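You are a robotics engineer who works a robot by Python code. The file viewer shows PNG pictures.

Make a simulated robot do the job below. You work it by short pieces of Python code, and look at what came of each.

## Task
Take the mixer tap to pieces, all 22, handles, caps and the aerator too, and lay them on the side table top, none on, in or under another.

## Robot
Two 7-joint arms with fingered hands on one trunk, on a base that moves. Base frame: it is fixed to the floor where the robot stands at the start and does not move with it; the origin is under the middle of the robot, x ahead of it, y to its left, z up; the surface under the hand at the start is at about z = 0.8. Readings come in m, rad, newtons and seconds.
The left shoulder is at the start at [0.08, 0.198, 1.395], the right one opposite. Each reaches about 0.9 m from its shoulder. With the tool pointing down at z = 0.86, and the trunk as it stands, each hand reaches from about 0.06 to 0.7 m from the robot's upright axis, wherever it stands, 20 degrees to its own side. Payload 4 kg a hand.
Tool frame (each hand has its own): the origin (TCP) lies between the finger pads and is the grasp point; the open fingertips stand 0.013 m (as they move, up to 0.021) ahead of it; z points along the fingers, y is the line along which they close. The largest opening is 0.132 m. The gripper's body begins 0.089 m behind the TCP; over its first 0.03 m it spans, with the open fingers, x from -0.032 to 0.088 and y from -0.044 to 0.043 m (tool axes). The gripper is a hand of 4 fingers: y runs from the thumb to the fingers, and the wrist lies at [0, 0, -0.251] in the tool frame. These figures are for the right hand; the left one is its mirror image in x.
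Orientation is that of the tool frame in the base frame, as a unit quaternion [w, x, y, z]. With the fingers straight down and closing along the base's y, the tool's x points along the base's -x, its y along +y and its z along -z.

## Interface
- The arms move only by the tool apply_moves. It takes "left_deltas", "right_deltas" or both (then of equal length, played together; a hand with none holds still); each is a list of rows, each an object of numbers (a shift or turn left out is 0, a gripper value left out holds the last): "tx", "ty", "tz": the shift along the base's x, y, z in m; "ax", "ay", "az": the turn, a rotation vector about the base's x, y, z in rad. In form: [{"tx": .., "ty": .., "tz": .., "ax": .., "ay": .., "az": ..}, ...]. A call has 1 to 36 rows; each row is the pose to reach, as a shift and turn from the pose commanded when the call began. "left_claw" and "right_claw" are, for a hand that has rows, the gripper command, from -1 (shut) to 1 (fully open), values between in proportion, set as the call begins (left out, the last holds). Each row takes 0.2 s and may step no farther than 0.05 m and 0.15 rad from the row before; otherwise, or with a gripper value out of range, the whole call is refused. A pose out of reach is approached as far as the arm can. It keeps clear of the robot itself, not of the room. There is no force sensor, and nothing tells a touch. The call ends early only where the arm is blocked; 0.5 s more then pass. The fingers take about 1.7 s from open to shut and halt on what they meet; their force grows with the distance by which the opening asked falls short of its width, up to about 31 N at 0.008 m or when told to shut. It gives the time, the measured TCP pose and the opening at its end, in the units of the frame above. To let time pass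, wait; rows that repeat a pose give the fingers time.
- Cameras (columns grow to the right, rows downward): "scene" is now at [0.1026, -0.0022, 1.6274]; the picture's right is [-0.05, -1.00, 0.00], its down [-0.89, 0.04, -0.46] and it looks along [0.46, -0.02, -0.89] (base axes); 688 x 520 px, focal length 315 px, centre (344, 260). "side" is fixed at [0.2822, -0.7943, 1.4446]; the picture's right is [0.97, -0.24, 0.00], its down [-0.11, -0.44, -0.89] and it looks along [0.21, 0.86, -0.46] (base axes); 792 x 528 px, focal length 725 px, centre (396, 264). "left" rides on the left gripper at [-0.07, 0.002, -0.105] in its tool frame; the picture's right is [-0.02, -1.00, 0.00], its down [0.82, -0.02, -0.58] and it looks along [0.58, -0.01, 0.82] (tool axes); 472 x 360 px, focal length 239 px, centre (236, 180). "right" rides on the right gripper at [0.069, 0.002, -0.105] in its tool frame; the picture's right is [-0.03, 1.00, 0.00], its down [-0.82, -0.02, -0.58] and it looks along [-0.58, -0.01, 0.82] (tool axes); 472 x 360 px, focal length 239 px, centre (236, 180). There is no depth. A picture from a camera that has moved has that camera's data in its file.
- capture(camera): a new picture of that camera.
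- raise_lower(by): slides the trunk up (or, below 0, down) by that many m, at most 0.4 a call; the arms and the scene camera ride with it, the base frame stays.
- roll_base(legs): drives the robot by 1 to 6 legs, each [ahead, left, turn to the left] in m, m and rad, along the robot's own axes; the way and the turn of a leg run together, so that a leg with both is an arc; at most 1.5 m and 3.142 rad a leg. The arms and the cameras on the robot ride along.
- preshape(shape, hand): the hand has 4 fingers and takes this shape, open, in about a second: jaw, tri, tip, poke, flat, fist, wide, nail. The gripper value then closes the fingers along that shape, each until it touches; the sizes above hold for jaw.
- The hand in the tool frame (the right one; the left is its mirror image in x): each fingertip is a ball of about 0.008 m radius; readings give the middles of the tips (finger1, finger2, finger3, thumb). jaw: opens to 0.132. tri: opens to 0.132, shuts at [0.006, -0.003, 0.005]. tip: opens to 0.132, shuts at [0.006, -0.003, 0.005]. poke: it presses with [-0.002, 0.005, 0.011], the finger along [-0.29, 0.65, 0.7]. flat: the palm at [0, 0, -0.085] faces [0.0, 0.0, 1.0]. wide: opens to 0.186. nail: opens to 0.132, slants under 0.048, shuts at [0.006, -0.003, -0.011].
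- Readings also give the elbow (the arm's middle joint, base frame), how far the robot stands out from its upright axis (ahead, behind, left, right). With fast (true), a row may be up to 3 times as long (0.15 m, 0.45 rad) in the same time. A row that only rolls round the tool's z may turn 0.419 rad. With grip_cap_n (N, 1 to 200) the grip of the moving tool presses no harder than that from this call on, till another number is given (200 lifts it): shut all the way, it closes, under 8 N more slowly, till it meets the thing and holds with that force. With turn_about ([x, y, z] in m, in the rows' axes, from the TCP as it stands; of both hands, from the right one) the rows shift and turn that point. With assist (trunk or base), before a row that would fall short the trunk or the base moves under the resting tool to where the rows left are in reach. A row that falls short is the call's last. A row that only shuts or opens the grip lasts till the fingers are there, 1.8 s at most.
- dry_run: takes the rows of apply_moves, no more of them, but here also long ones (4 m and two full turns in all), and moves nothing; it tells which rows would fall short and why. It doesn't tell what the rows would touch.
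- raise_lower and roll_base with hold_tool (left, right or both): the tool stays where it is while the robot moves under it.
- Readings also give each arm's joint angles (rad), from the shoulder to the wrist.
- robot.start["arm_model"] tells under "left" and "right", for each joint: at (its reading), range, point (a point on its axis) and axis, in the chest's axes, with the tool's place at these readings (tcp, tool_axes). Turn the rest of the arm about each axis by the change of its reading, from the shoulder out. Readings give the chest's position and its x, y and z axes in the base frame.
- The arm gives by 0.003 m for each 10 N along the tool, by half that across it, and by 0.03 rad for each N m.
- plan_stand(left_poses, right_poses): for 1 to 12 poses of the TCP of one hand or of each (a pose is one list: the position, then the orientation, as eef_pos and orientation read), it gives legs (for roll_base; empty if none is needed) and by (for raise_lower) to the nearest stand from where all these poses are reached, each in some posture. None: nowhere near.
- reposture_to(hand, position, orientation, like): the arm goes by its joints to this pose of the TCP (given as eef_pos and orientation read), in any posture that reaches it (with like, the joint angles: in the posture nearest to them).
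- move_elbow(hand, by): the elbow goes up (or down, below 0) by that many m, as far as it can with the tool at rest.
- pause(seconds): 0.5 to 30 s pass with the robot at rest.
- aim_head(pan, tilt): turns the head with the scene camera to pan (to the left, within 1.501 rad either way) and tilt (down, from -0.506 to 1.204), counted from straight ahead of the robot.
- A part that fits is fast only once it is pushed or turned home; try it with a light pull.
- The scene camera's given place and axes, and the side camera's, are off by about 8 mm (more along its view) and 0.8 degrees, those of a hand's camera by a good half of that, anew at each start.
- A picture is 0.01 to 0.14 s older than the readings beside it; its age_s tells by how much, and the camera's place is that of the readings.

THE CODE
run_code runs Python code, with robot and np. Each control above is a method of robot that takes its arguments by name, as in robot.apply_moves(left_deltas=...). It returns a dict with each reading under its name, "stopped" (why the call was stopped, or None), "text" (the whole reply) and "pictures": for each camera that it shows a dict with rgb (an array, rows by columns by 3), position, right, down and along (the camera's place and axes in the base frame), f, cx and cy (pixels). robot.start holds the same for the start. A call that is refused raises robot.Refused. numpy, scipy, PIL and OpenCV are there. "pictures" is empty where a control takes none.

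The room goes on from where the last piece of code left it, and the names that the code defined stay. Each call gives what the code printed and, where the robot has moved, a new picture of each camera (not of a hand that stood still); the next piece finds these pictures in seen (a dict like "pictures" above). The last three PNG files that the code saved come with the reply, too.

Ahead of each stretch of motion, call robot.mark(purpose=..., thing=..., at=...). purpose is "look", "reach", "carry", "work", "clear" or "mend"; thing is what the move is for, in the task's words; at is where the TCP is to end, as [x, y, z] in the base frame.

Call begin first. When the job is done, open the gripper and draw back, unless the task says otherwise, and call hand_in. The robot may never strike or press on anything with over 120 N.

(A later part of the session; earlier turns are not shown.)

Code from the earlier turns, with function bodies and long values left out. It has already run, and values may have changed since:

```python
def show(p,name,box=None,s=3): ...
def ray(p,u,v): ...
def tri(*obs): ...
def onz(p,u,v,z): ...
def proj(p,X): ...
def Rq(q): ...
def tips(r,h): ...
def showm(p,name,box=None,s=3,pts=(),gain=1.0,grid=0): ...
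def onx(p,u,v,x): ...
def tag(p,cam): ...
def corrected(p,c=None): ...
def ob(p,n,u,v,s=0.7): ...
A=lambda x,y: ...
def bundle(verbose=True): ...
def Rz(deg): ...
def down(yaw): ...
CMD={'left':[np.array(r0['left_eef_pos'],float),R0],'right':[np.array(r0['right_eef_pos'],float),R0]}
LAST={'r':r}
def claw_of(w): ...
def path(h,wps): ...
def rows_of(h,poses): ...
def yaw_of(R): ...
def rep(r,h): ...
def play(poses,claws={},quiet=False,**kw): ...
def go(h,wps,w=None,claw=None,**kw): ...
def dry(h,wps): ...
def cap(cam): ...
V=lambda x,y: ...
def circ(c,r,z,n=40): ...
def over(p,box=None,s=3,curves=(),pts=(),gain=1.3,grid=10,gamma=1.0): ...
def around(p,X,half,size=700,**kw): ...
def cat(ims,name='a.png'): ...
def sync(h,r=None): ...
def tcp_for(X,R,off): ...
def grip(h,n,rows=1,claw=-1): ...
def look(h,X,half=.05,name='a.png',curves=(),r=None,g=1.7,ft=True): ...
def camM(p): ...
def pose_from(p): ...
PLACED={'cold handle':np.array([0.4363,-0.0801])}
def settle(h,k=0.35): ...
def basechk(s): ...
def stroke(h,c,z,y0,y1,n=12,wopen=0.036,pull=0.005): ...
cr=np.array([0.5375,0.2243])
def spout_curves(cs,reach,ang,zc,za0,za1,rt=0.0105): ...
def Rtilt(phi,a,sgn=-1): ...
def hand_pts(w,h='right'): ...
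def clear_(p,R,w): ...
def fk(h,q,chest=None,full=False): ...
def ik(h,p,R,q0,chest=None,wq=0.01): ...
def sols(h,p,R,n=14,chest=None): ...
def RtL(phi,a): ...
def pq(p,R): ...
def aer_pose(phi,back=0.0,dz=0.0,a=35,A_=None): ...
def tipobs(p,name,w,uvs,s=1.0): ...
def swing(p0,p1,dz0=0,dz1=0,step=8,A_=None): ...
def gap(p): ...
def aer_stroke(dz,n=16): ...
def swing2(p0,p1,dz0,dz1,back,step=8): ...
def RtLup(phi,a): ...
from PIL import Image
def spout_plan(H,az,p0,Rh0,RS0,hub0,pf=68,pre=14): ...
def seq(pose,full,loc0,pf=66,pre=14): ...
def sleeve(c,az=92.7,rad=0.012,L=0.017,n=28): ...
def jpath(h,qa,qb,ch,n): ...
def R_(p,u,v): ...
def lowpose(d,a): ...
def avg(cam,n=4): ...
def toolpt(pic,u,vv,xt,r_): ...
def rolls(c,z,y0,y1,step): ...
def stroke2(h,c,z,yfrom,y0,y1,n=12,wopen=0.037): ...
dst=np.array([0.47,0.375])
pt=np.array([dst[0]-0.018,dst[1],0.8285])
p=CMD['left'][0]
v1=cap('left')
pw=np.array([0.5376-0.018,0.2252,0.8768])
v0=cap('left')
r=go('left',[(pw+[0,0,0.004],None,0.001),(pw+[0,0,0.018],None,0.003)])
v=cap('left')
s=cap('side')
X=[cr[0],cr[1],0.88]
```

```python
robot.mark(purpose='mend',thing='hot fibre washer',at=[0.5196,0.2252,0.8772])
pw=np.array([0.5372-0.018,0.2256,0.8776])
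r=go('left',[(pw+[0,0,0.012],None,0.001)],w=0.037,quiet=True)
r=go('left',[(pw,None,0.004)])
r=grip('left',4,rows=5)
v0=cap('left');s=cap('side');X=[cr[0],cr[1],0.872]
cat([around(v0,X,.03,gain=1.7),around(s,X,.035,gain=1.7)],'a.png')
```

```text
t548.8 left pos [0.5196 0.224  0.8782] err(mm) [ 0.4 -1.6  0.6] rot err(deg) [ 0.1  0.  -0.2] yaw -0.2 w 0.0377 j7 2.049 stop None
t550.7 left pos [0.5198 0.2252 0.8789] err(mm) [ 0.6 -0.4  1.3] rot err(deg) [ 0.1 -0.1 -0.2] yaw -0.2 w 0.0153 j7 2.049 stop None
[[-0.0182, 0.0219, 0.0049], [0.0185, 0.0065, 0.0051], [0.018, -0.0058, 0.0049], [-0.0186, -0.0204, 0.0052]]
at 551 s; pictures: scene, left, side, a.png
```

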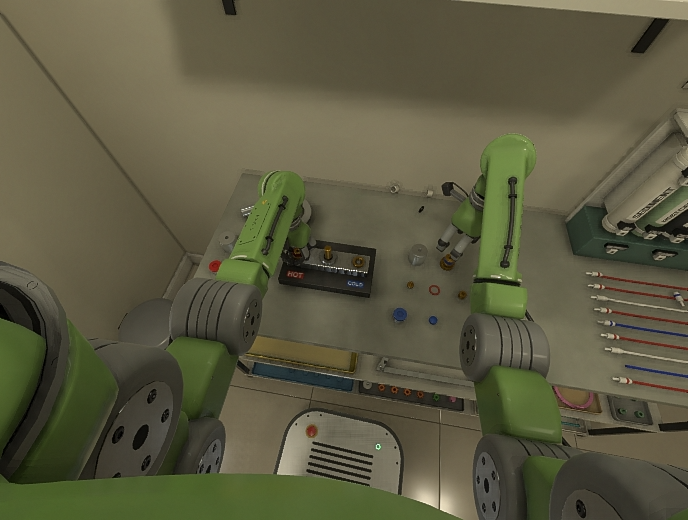

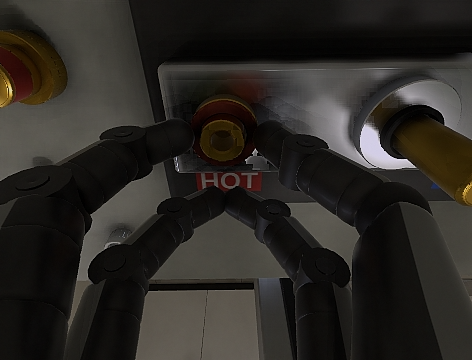

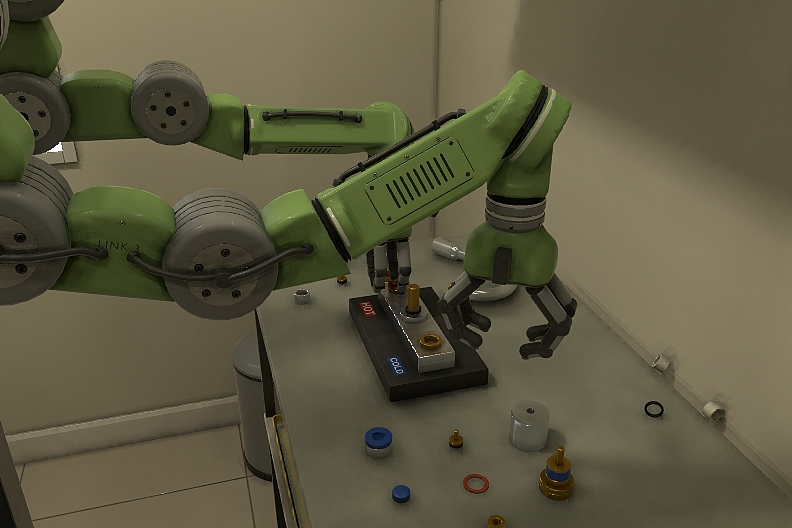

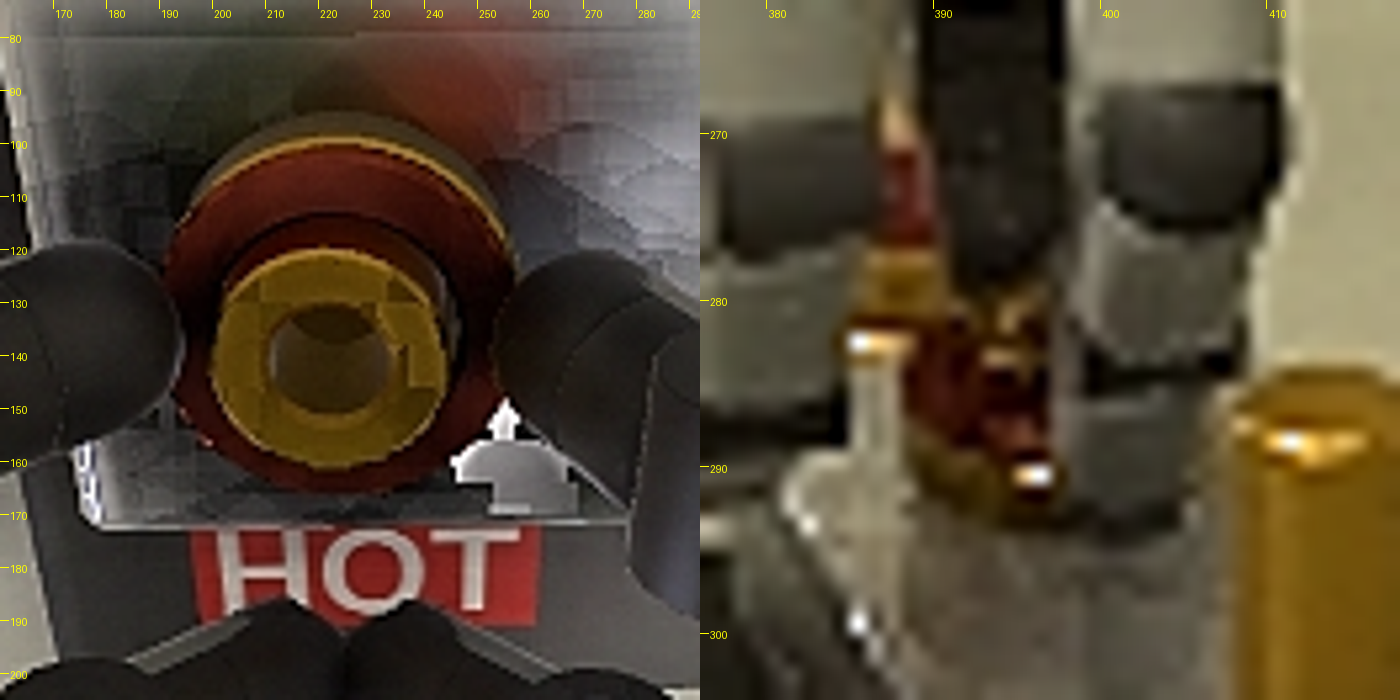

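```python
pw2=pw+[0,0,-0.0009]
r=go('left',[(pw2,None,0.0004)],w=0.033)
r=grip('left',4,rows=5)
v0=cap('left')
robot.mark(purpose='carry',thing='hot fibre washer',at=[0.372,0.392,0.817])
r=go('left',[(pw2+[0,0,0.004],None,0.001),(pw2+[0,0,0.016],None,0.003)])
print(r['left_fingertips'])
v=cap('left');s=cap('side');X=[cr[0],cr[1],0.88]
cat([around(v0,X,.035,size=470,gain=1.7),around(v,X,.035,size=470,gain=1.7),around(s,X,.045,size=470,gain=1.7)],'a.png')
```

```text
t552.3 left pos [0.5211 0.2248 0.8776] err(mm) [ 1.9 -0.8  0.9] rot err(deg) [ 0.1 -0.1 -0.2] yaw -0.2 w 0.0319 j7 2.047 stop None
t554.0 left pos [0.521  0.2248 0.8775] err(mm) [ 1.8 -0.8  0.8] rot err(deg) [ 0.1 -0.1 -0.2] yaw -0.2 w 0.0176 j7 2.047 stop None
[[-0.0186, 0.0239, 0.005], [0.0176, 0.0058, 0.0058], [0.0181, -0.0082, 0.006], [-0.0191, -0.022, 0.0049]]
t556.1 left pos [0.5207 0.2244 0.8932] err(mm) [ 1.5 -1.2  0.5] rot err(deg) [ 0.1 -0.1 -0.2] yaw -0.2 w 0.0024 j7 2.066 stop None
[[-0.0178, 0.0119, 0.0049], [0.0176, 0.0058, 0.0058], [0.0175, -0.0069, 0.0062], [-0.019, -0.0112, 0.0047]]
at 556 s; pictures: scene, left, side, a.png
```

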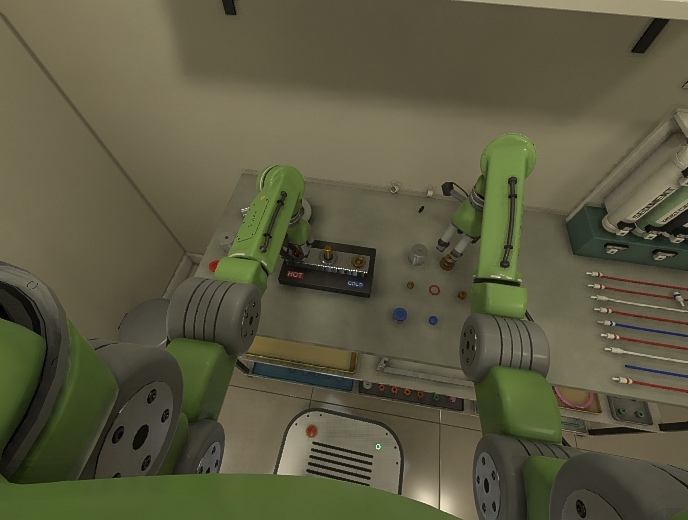

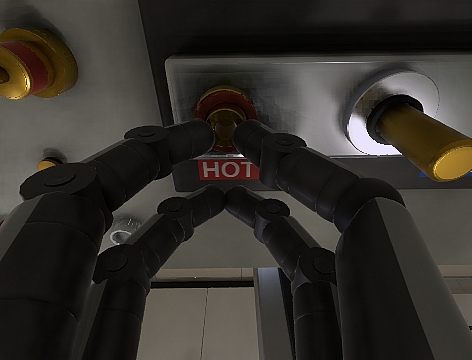

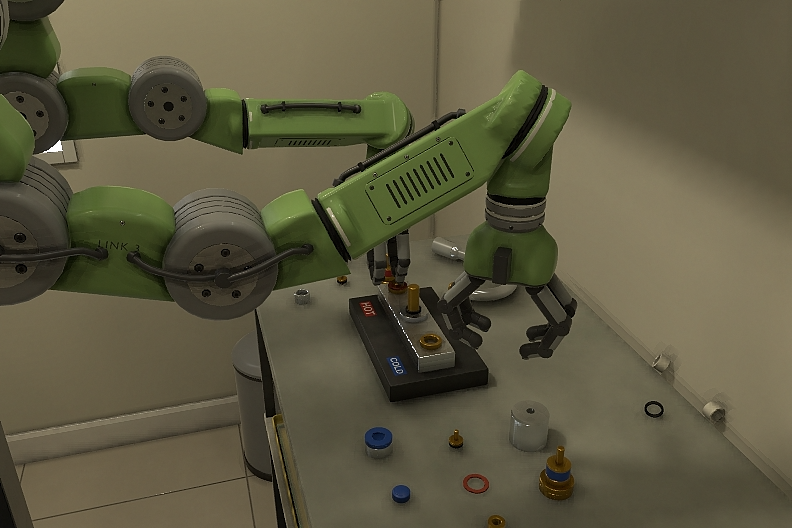

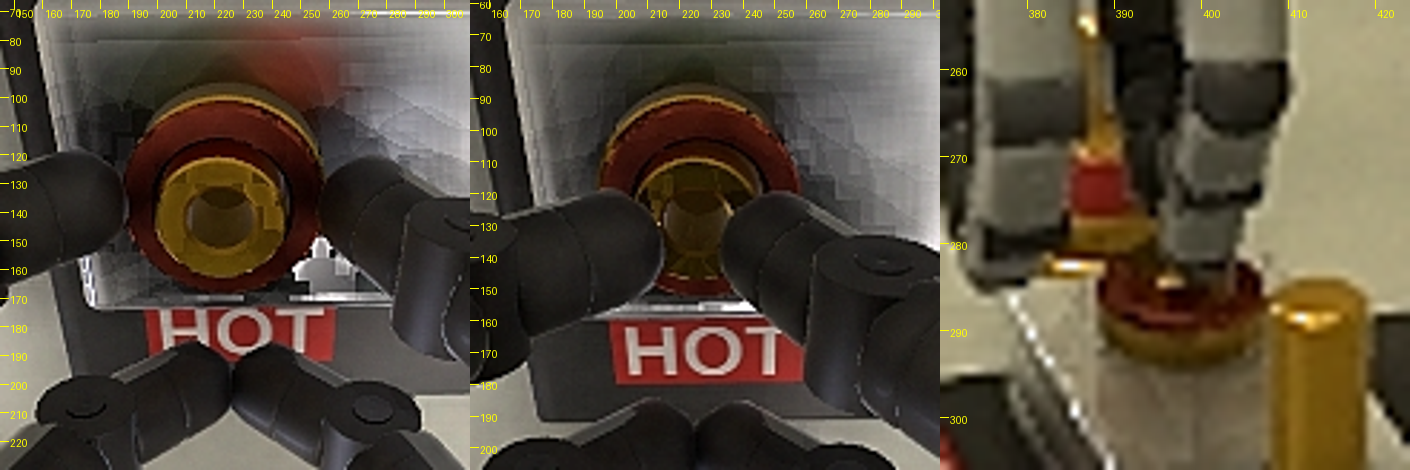

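```python
robot.mark(purpose='mend',thing='hot fibre washer',at=[0.519,0.2256,0.8645])
r=go('left',[(pw2+[0,0,0.045],None,0.02)],quiet=True)
r=robot.preshape(shape='nail',hand='left');LAST['r']=r
pn=np.array([0.5366-0.018,0.2256,0.8640])
r=go('left',[(pn+[0,0,0.052],None,0.001)],w=0.036,quiet=True)
r=go('left',[(pn+[0,0,0.012],None,0.012),(pn+[0,0,0.003],None,0.004)])
print(r['left_fingertips'])
v0=cap('left');s=cap('side');X=[cr[0],cr[1],0.87]
cat([around(v0,X,.035,gain=1.7,pts=tips(r,'left'),curves=[circ(np.array([0.5383,0.2252]),0.016,0.869)]),around(s,X,.04,gain=1.7,pts=tips(r,'left'))],'a.png')
```

```text
t561.8 left pos [0.5201 0.2245 0.8678] err(mm) [ 1.5 -1.1  0.8] rot err(deg) [ 0.1  0.  -0.2] yaw -0.2 w 0.0357 j7 2.033 stop None
[[-0.0176, 0.0261, -0.0107], [0.0183, 0.0263, -0.0116], [0.0176, -0.0254, -0.0099], [-0.0192, -0.0263, -0.0111]]
at 562 s; pictures: scene, left, side, a.png
```

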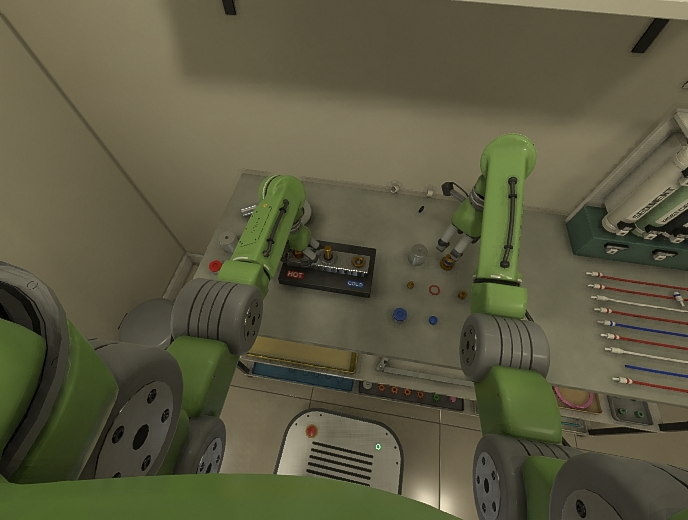

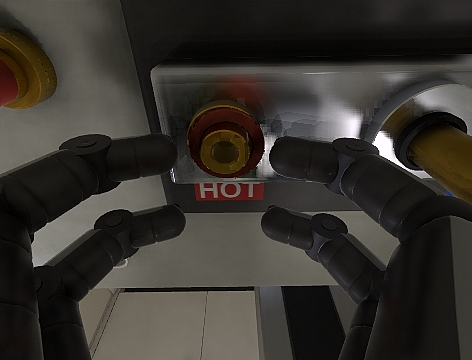

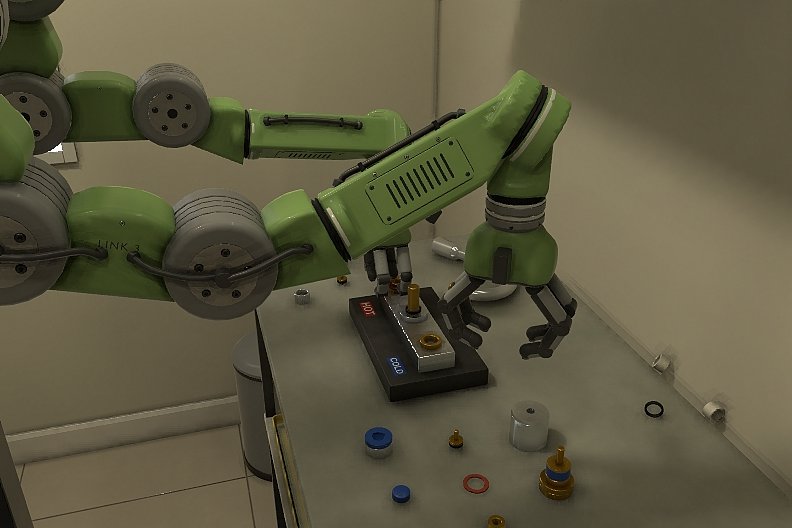

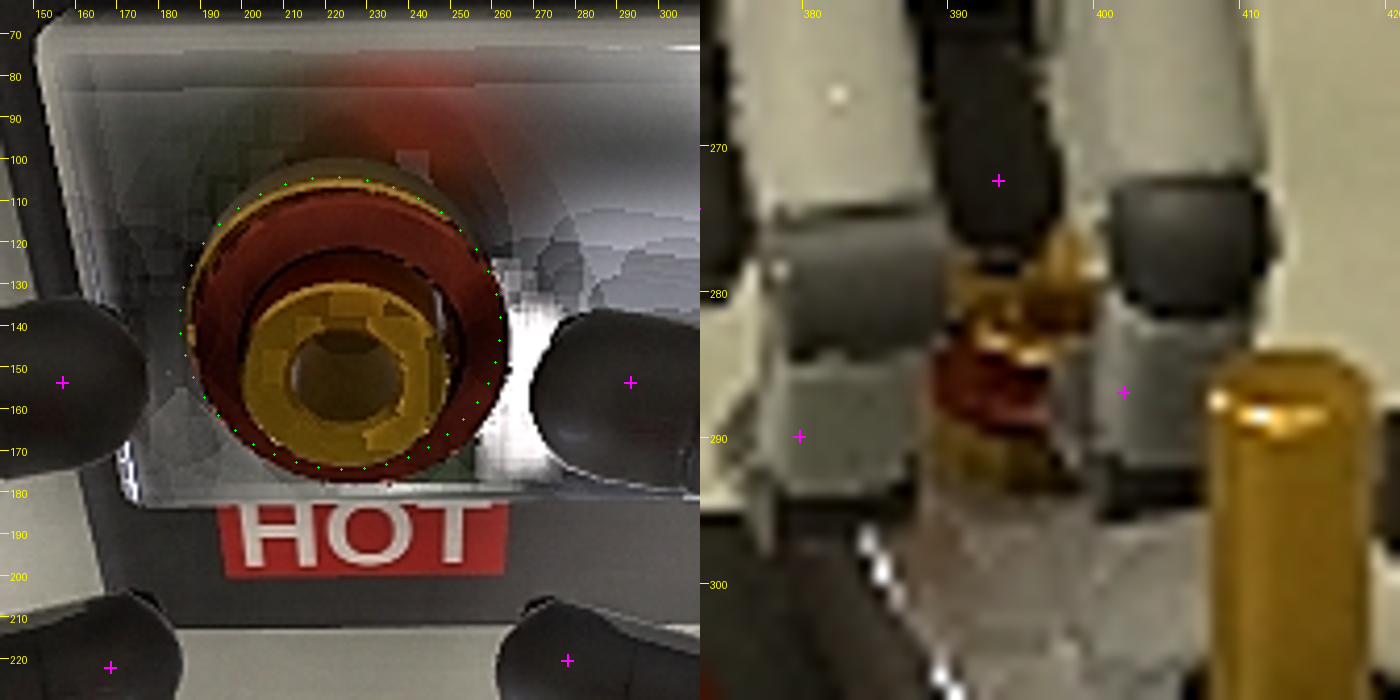

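```python
pn=np.array([0.5353-0.018,0.2249,0.8598])
r=go('left',[(pn,None,0.003)])
r=grip('left',5,rows=4)
v0=cap('left')
robot.mark(purpose='carry',thing='hot fibre washer',at=[0.372,0.392,0.802])
r=go('left',[(pn+[0,0,0.010],None,0.001),(pn+[0,0,0.022],None,0.003)])
print(r['left_fingertips'])
v=cap('left');s=cap('side');X=[cr[0],cr[1],0.88]
cat([around(v0,X,.035,size=470,gain=1.7),around(v,X,.035,size=470,gain=1.7),around(s,X,.045,size=470,gain=1.7)],'a.png')
```

```text
t562.7 left pos [0.5181 0.2239 0.8588] err(mm) [ 0.8 -1.  -1. ] rot err(deg) [ 0.1  0.  -0.2] yaw -0.2 w 0.0357 j7 2.03 stop None
t564.4 left pos [0.5181 0.224  0.8589] err(mm) [ 0.8 -0.9 -0.9] rot err(deg) [ 0.1 -0.1 -0.2] yaw -0.2 w 0.0157 j7 2.028 stop None
[[-0.0178, 0.023, -0.0108], [0.0185, 0.0067, -0.0109], [0.0179, -0.0072, -0.0107], [-0.0191, -0.0214, -0.0113]]
t567.6 left pos [0.5192 0.2231 0.8813] err(mm) [ 1.9 -1.8 -0.5] rot err(deg) [ 0.1 -0.1 -0.2] yaw -0.2 w 0.0094 j7 2.053 stop None
[[-0.0199, 0.0218, -0.0106], [0.0179, 0.0061, -0.0109], [0.0175, -0.0057, -0.0097], [-0.0196, -0.0189, -0.0101]]
at 568 s; pictures: scene, left, side, a.png
```

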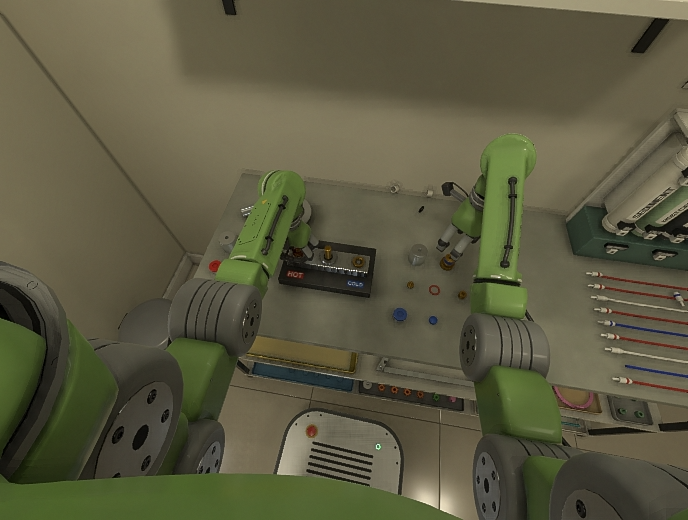

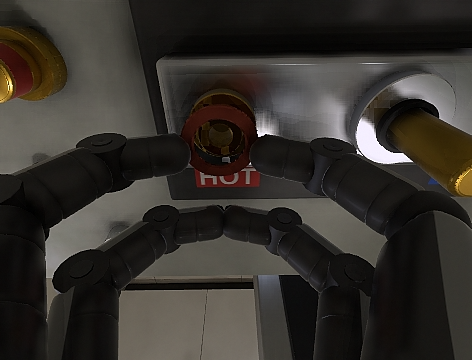

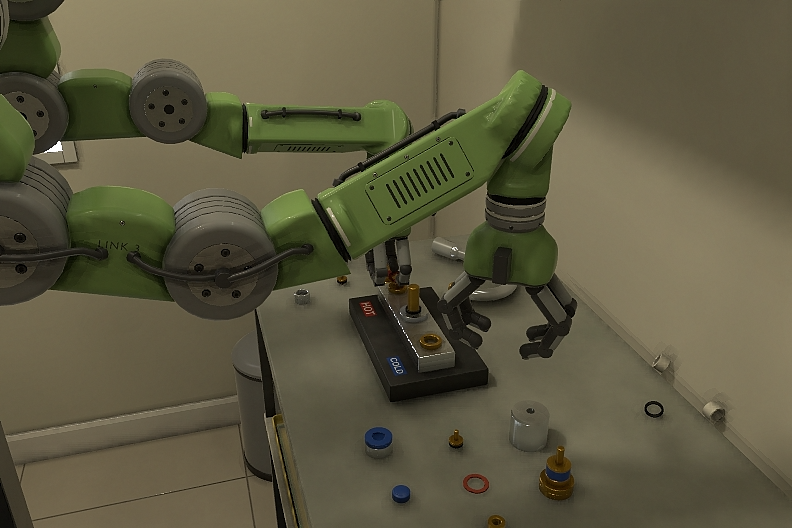

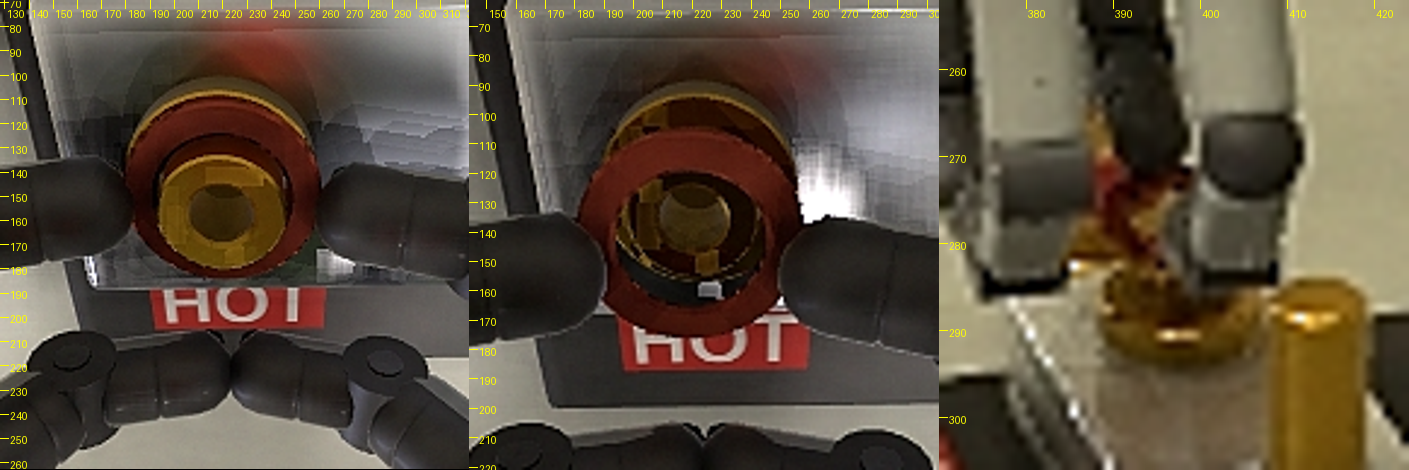

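```python
dst=np.array([0.392,0.235]);pt=np.array([dst[0]-0.018,dst[1],0.8002])
robot.mark(purpose='carry',thing='hot fibre washer',at=[float(x) for x in pt])
p=CMD['left'][0]
r=go('left',[(p+[-0.03,0.002,0.003],None,0.015),(pt+[0.02,0,0.06],None,0.032),(pt+[0,0,0.018],None,0.022),(pt+[0,0,0.004],None,0.007),(pt,None,0.002)])
print(r['left_fingertips'])
v0=cap('left')
PLACED['hot fibre washer']=tuple(dst)
robot.mark(purpose='clear',thing='hot fibre washer',at=[0.38,0.235,0.84])
r=go('left',[(pt+[0,0,0.0003],None,0.0001)],w=0.042,quiet=True)
v1=cap('left')
r=go('left',[(pt+[0,0,0.025],None,0.013)],quiet=True)
robot.mark(purpose='reach',thing='hot seat',at=[0.520,0.2255,0.866])
ps_=np.array([0.5370-0.018,0.2256,0.8660])
r=go('left',[(ps_+[-0.07,0.003,0.02],None,0.035),(ps_+[0,0,0.025],None,0.025),(ps_+[0,0,0.012],None,0.007)],w=0.030)
v=cap('left');s=cap('side');X=[*dst,0.803]
cat([around(v0,X,.03,size=330,gain=1.6),around(v1,X,.03,size=330,gain=1.6),around(s,X,.04,size=330,gain=1.8),around(v,[cr[0],cr[1],0.874],.03,size=500,gain=1.5,pts=tips(r,'left'),curves=[circ(np.array([0.5383,0.2252]),0.010,0.875)])],'a.png')
```

```text
t570.9 left pos [0.3748 0.2344 0.7994] err(mm) [ 0.8 -0.6 -0.8] rot err(deg) [ 0.1  0.  -0.2] yaw -0.2 w 0.0094 j7 1.925 stop None
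[[-0.0199, 0.0218, -0.0106], [0.0179, 0.0061, -0.0109], [0.0175, -0.0057, -0.0097], [-0.0196, -0.0189, -0.0101]]
t575.6 left pos [0.5187 0.2264 0.8784] err(mm) [-0.3  0.8  0.4] rot err(deg) [ 0.1  0.  -0.2] yaw -0.2 w 0.0298 j7 2.084 stop None
at 576 s; pictures: scene, left, side, a.png
```

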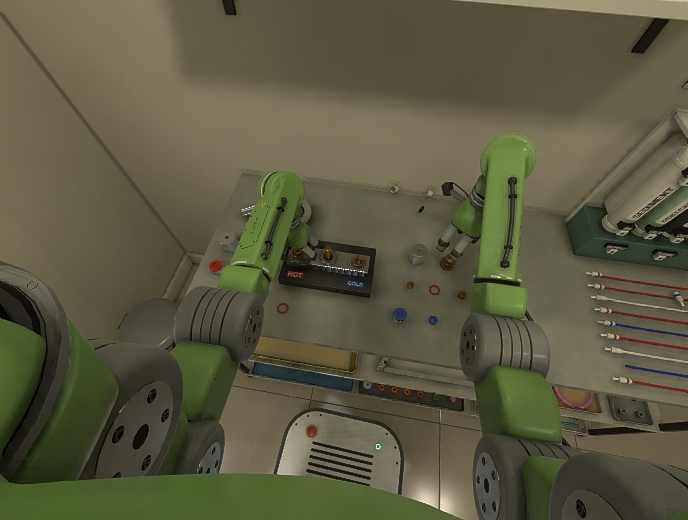

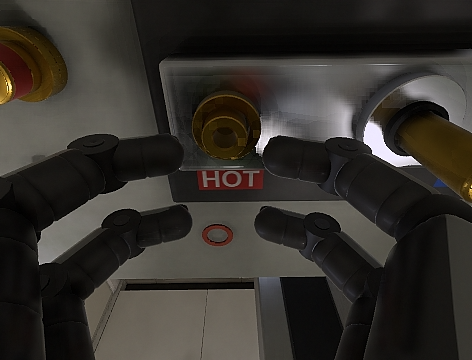

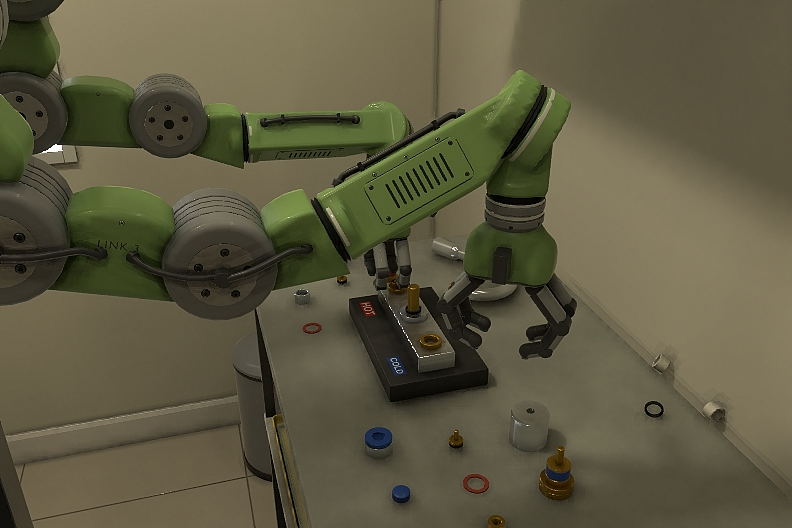

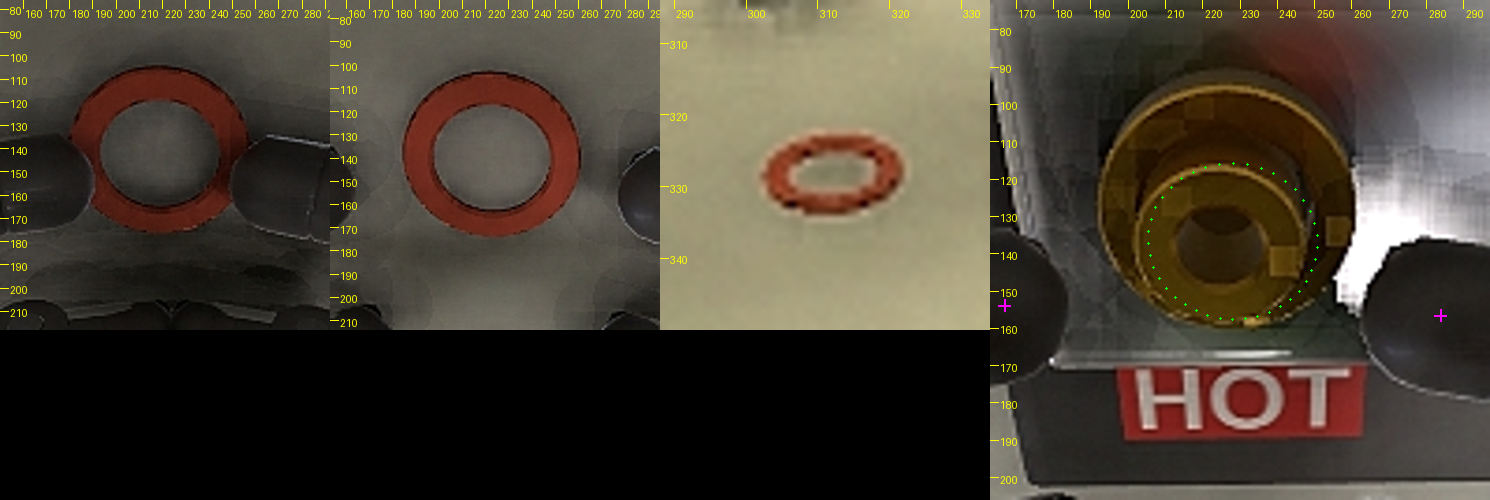

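```python
ps_=np.array([0.5377-0.018,0.2254,0.8662])
r=go('left',[(ps_,None,0.004)])
r=grip('left',7,rows=4)
v0=cap('left');print(np.round(tips(r,'left'),4))
f=np.array(r['left_fingertips']);half=(f[0,1]-f[3,1])/2;print(half)
if half<0.019:
    robot.mark(purpose='carry',thing='hot seat',at=[0.374,0.155,0.807])
    r=go('left',[(ps_+[0,0,0.008],None,0.002),(ps_+[0,0,0.030],None,0.005)])
    print(r['left_fingertips'])
v=cap('left');s=cap('side');X=[cr[0],cr[1],0.88]
cat([around(v0,X,.035,size=470,gain=1.7),around(v,X,.035,size=470,gain=1.7),around(s,X,.045,size=470,gain=1.7)],'a.png')
```

```text
t576.6 left pos [0.52   0.2249 0.8663] err(mm) [ 0.3 -0.5  0.1] rot err(deg) [ 0.1  0.  -0.2] yaw -0.2 w 0.0298 j7 2.068 stop None
t578.5 left pos [0.5193 0.2251 0.8667] err(mm) [-0.4 -0.3  0.5] rot err(deg) [ 0.1 -0.1 -0.2] yaw -0.2 w 0.0073 j7 2.068 stop None
[[-0.0179, 0.0157, -0.0111], [0.0174, 0.0052, -0.0112], [0.0182, -0.0055, -0.0118], [-0.0189, -0.0152, -0.011]]
[[0.5372 0.2407 0.8779]
 [0.5019 0.2303 0.8779]
 [0.5011 0.2196 0.8785]
 [0.5381 0.2098 0.8777]]
0.015449999999999998
t580.6 left pos [0.5205 0.2249 0.8962] err(mm) [ 0.8 -0.5  0. ] rot err(deg) [ 0.1 -0.1 -0.2] yaw -0.2 w 0.0055 j7 2.108 stop None
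[[-0.0177, 0.0145, -0.011], [0.0174, 0.0052, -0.0112], [0.0182, -0.0055, -0.0118], [-0.0193, -0.0147, -0.0114]]
at 581 s; pictures: scene, left, side, a.png
```

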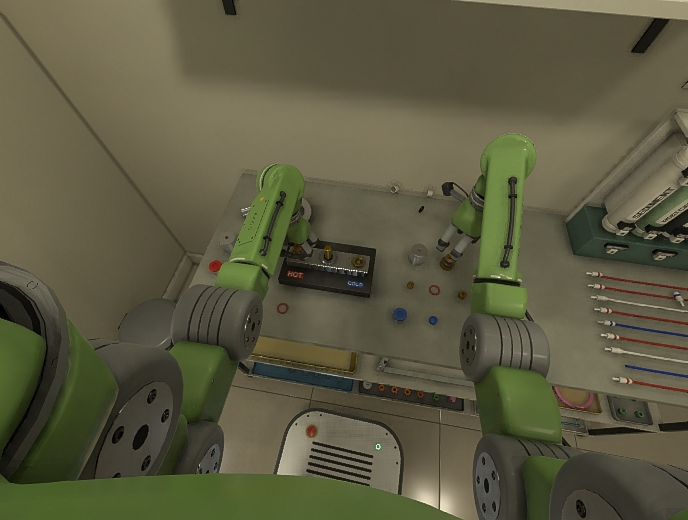

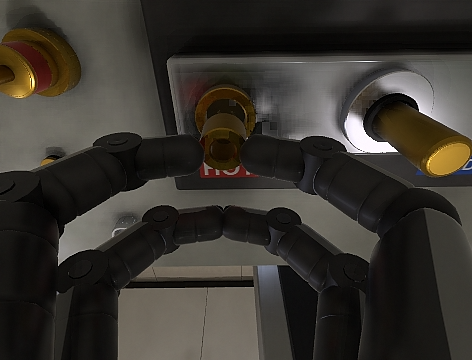

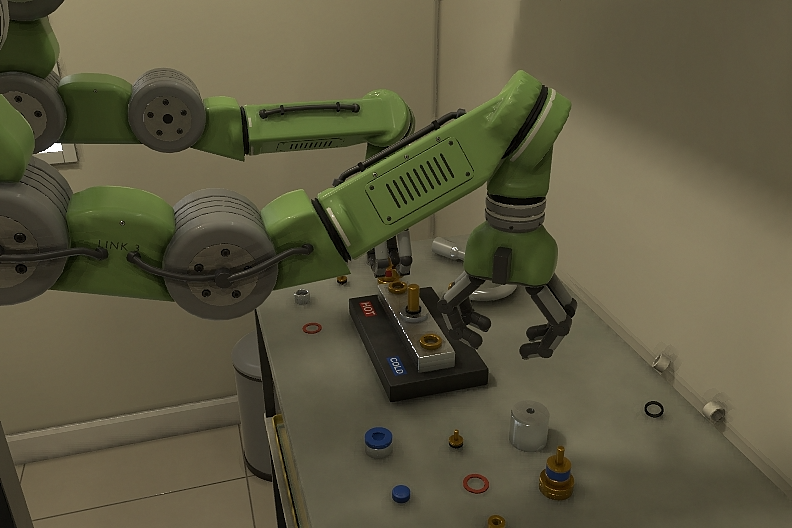

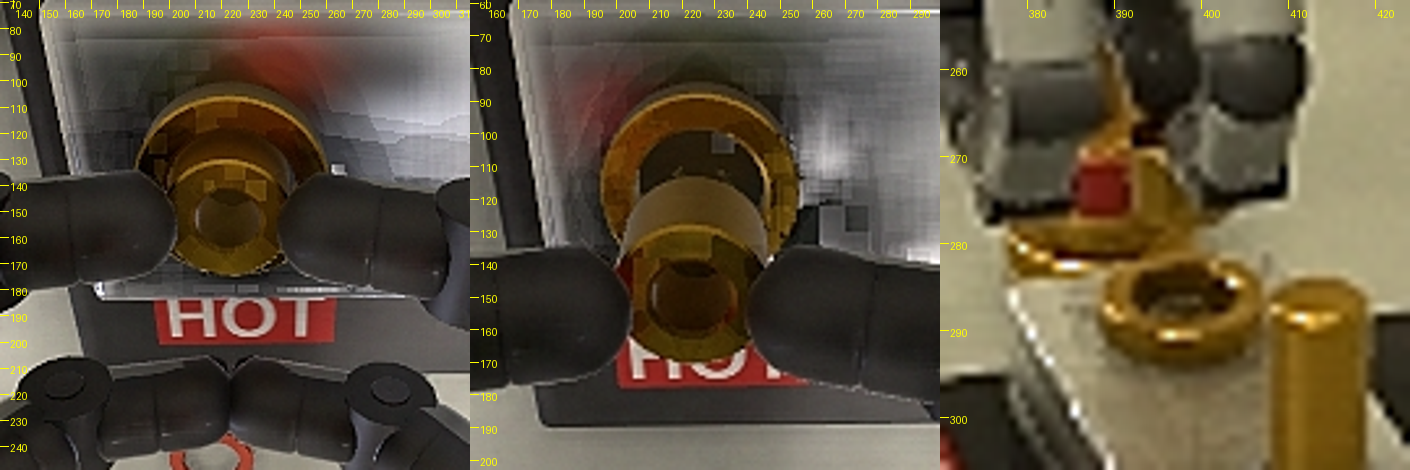

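```python
v,s=look('left',[0.5383,0.2252,0.897],0.04,'a.png')
sc=avg('scene')
Image.fromarray(sc['rgb']).resize((1376,1040),Image.LANCZOS).save('b.png')
sd=avg('side')
Image.fromarray(sd['rgb']).resize((1584,1056),Image.LANCZOS).save('c.png')
```

```text
at 581 s; pictures: a.png, b.png, c.png
```

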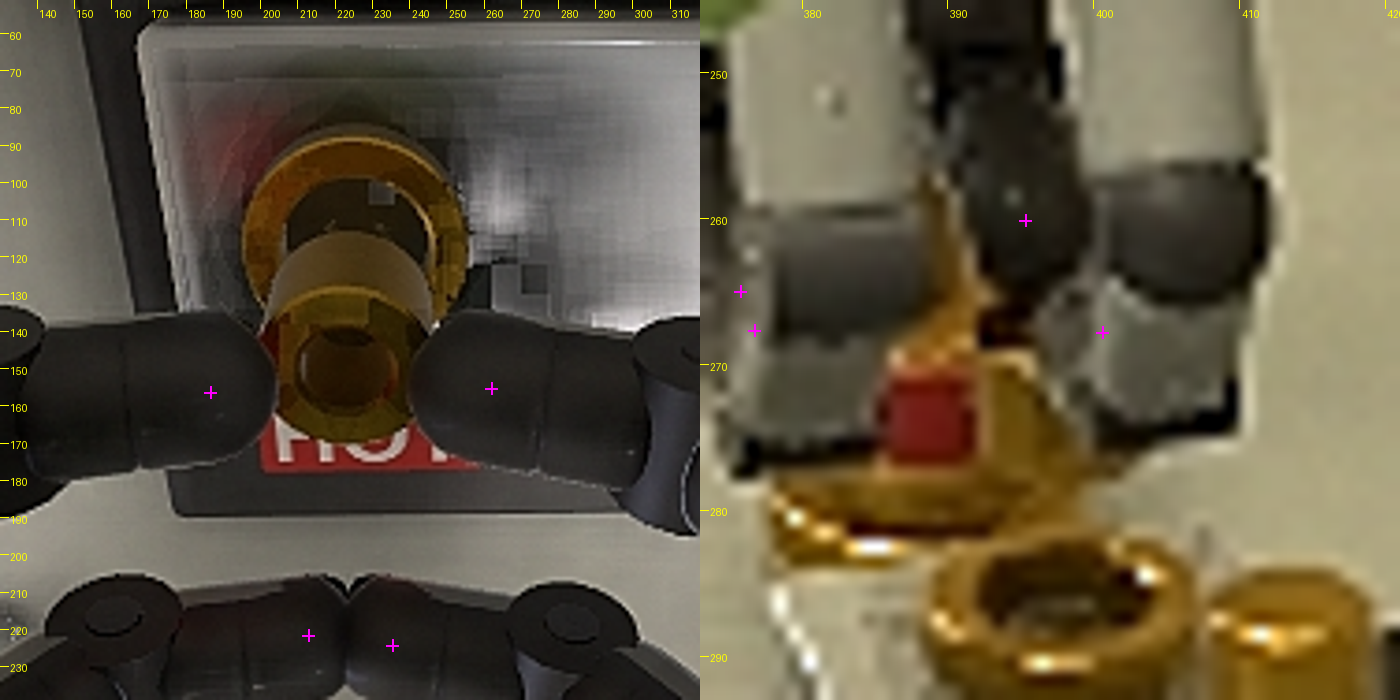

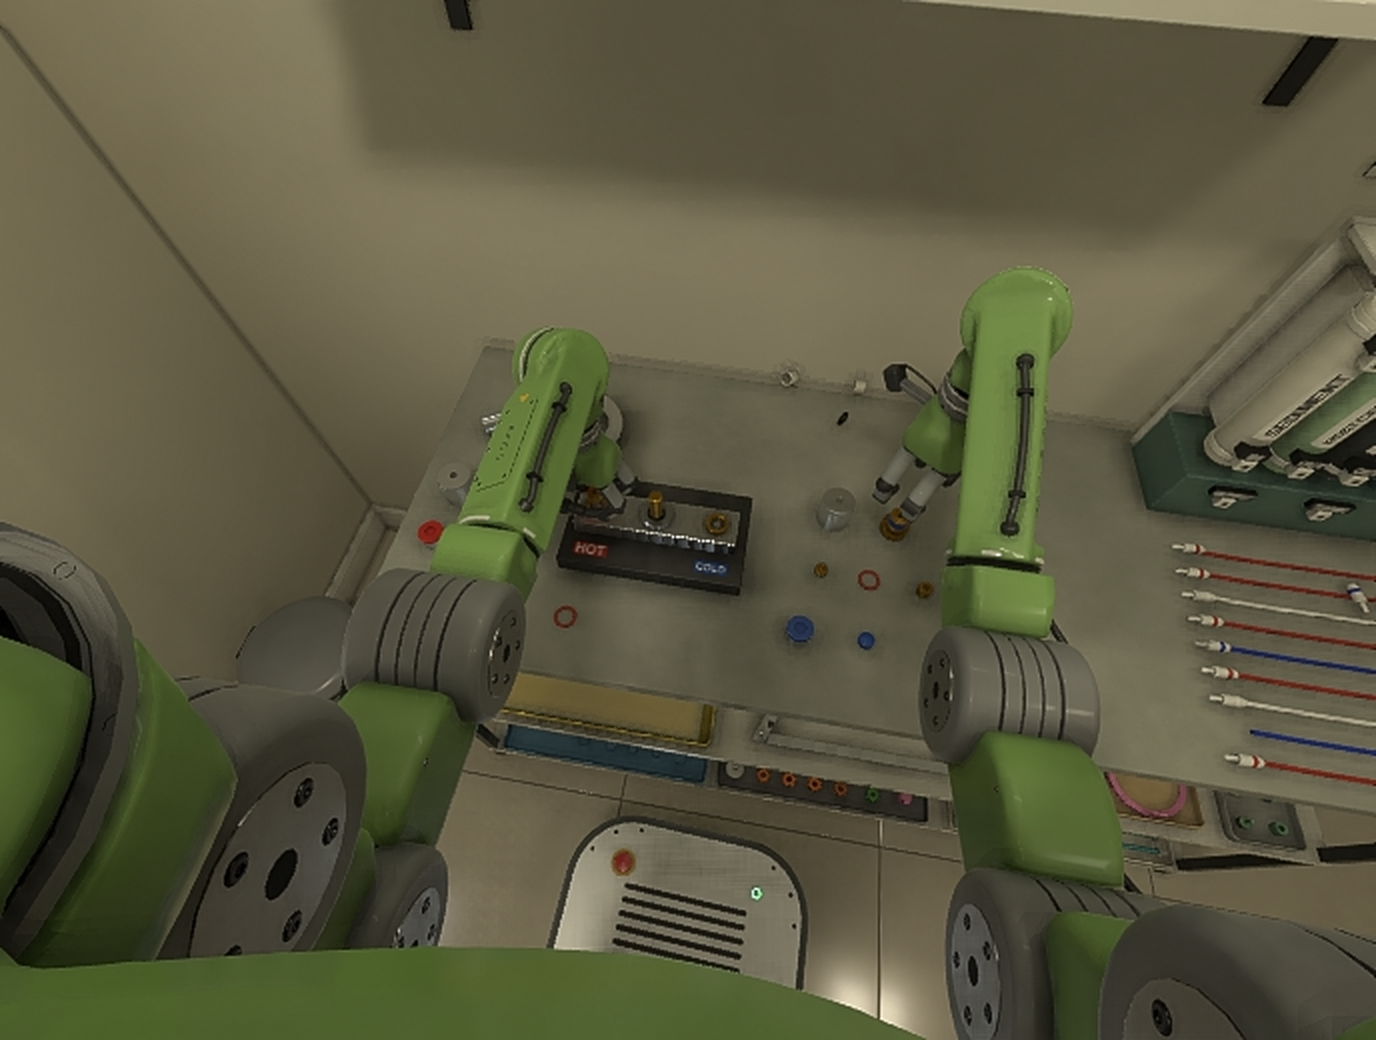

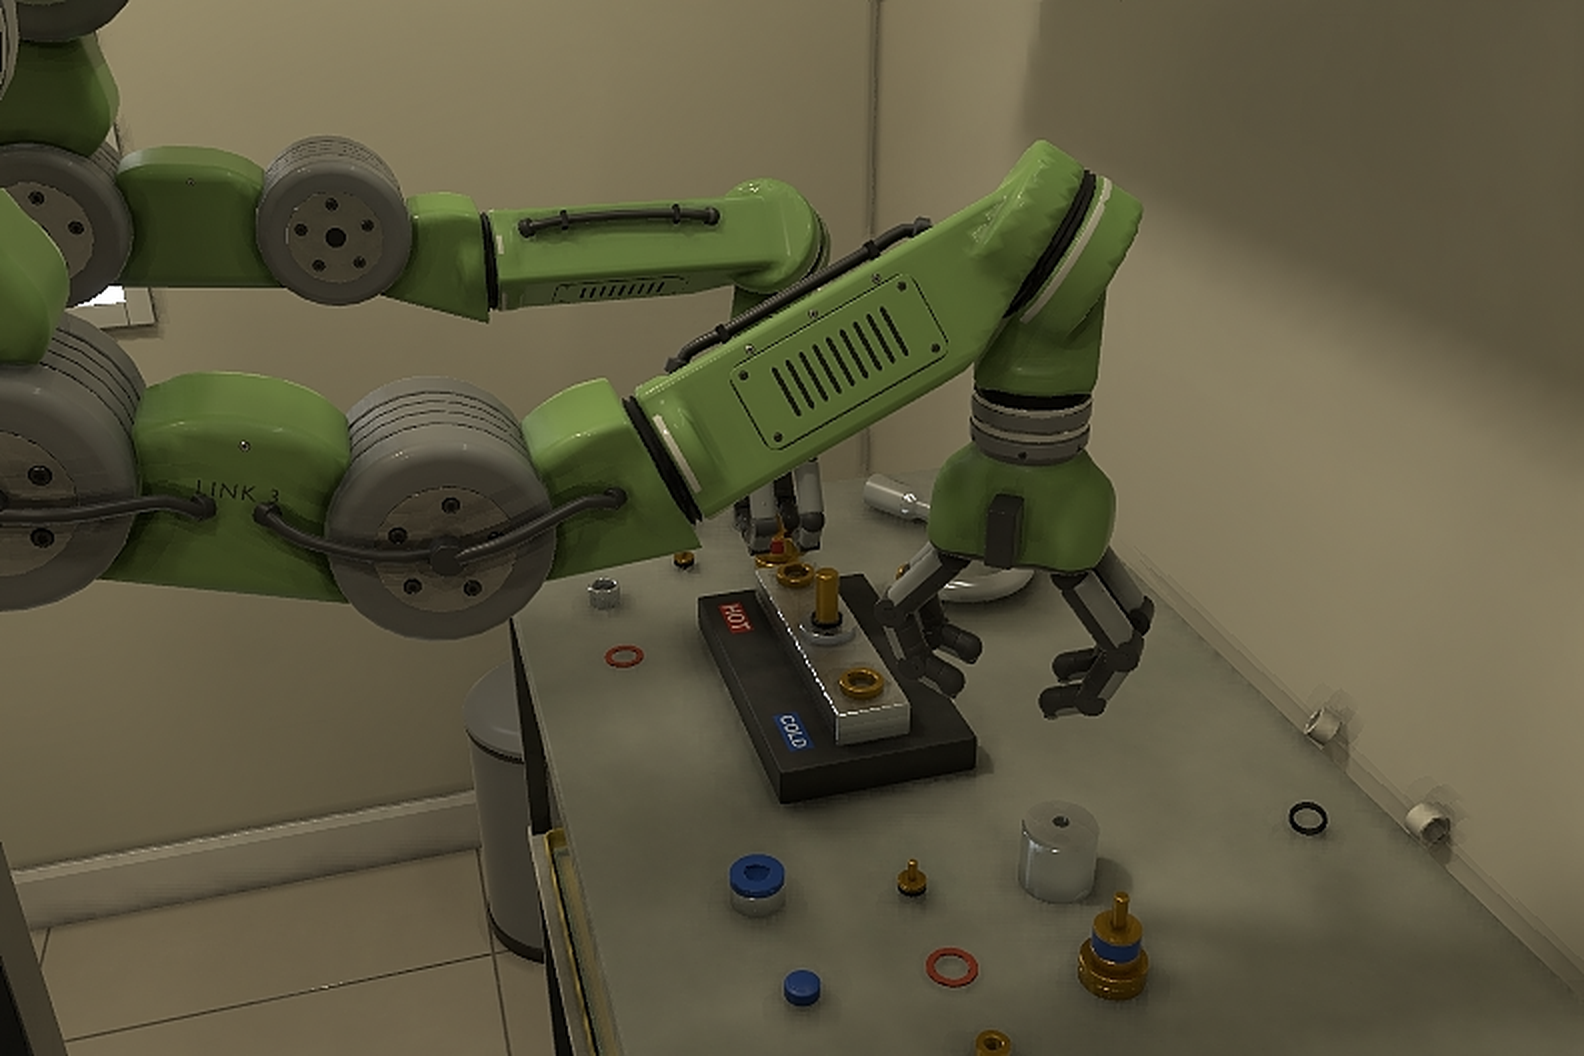

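```python
robot.mark(purpose='carry',thing='hot seat',at=[0.374,0.155,0.807])
R=down(0)
r=go('left',[([0.48,0.215,0.905],R,0.03),([0.42,0.18,0.895],R,0.035),([0.38,0.158,0.86],R,0.03),([0.374,0.155,0.825],R,0.02),([0.374,0.155,0.812],R,0.007),([0.374,0.155,0.8075],R,0.003)])
print(r['left_fingertips'])
v,s=look('left',[0.392,0.155,0.807],0.04,'a.png')
```

```text
t583.6 left pos [0.3747 0.1544 0.8093] err(mm) [ 0.7 -0.6  1.8] rot err(deg) [ 0.1 -0.1 -0.2] yaw -0.2 w 0.0055 j7 2.211 stop None
[[-0.0177, 0.0145, -0.011], [0.0174, 0.0052, -0.0112], [0.0182, -0.0055, -0.0118], [-0.0193, -0.0147, -0.0114]]
at 584 s; pictures: scene, left, side, a.png
```

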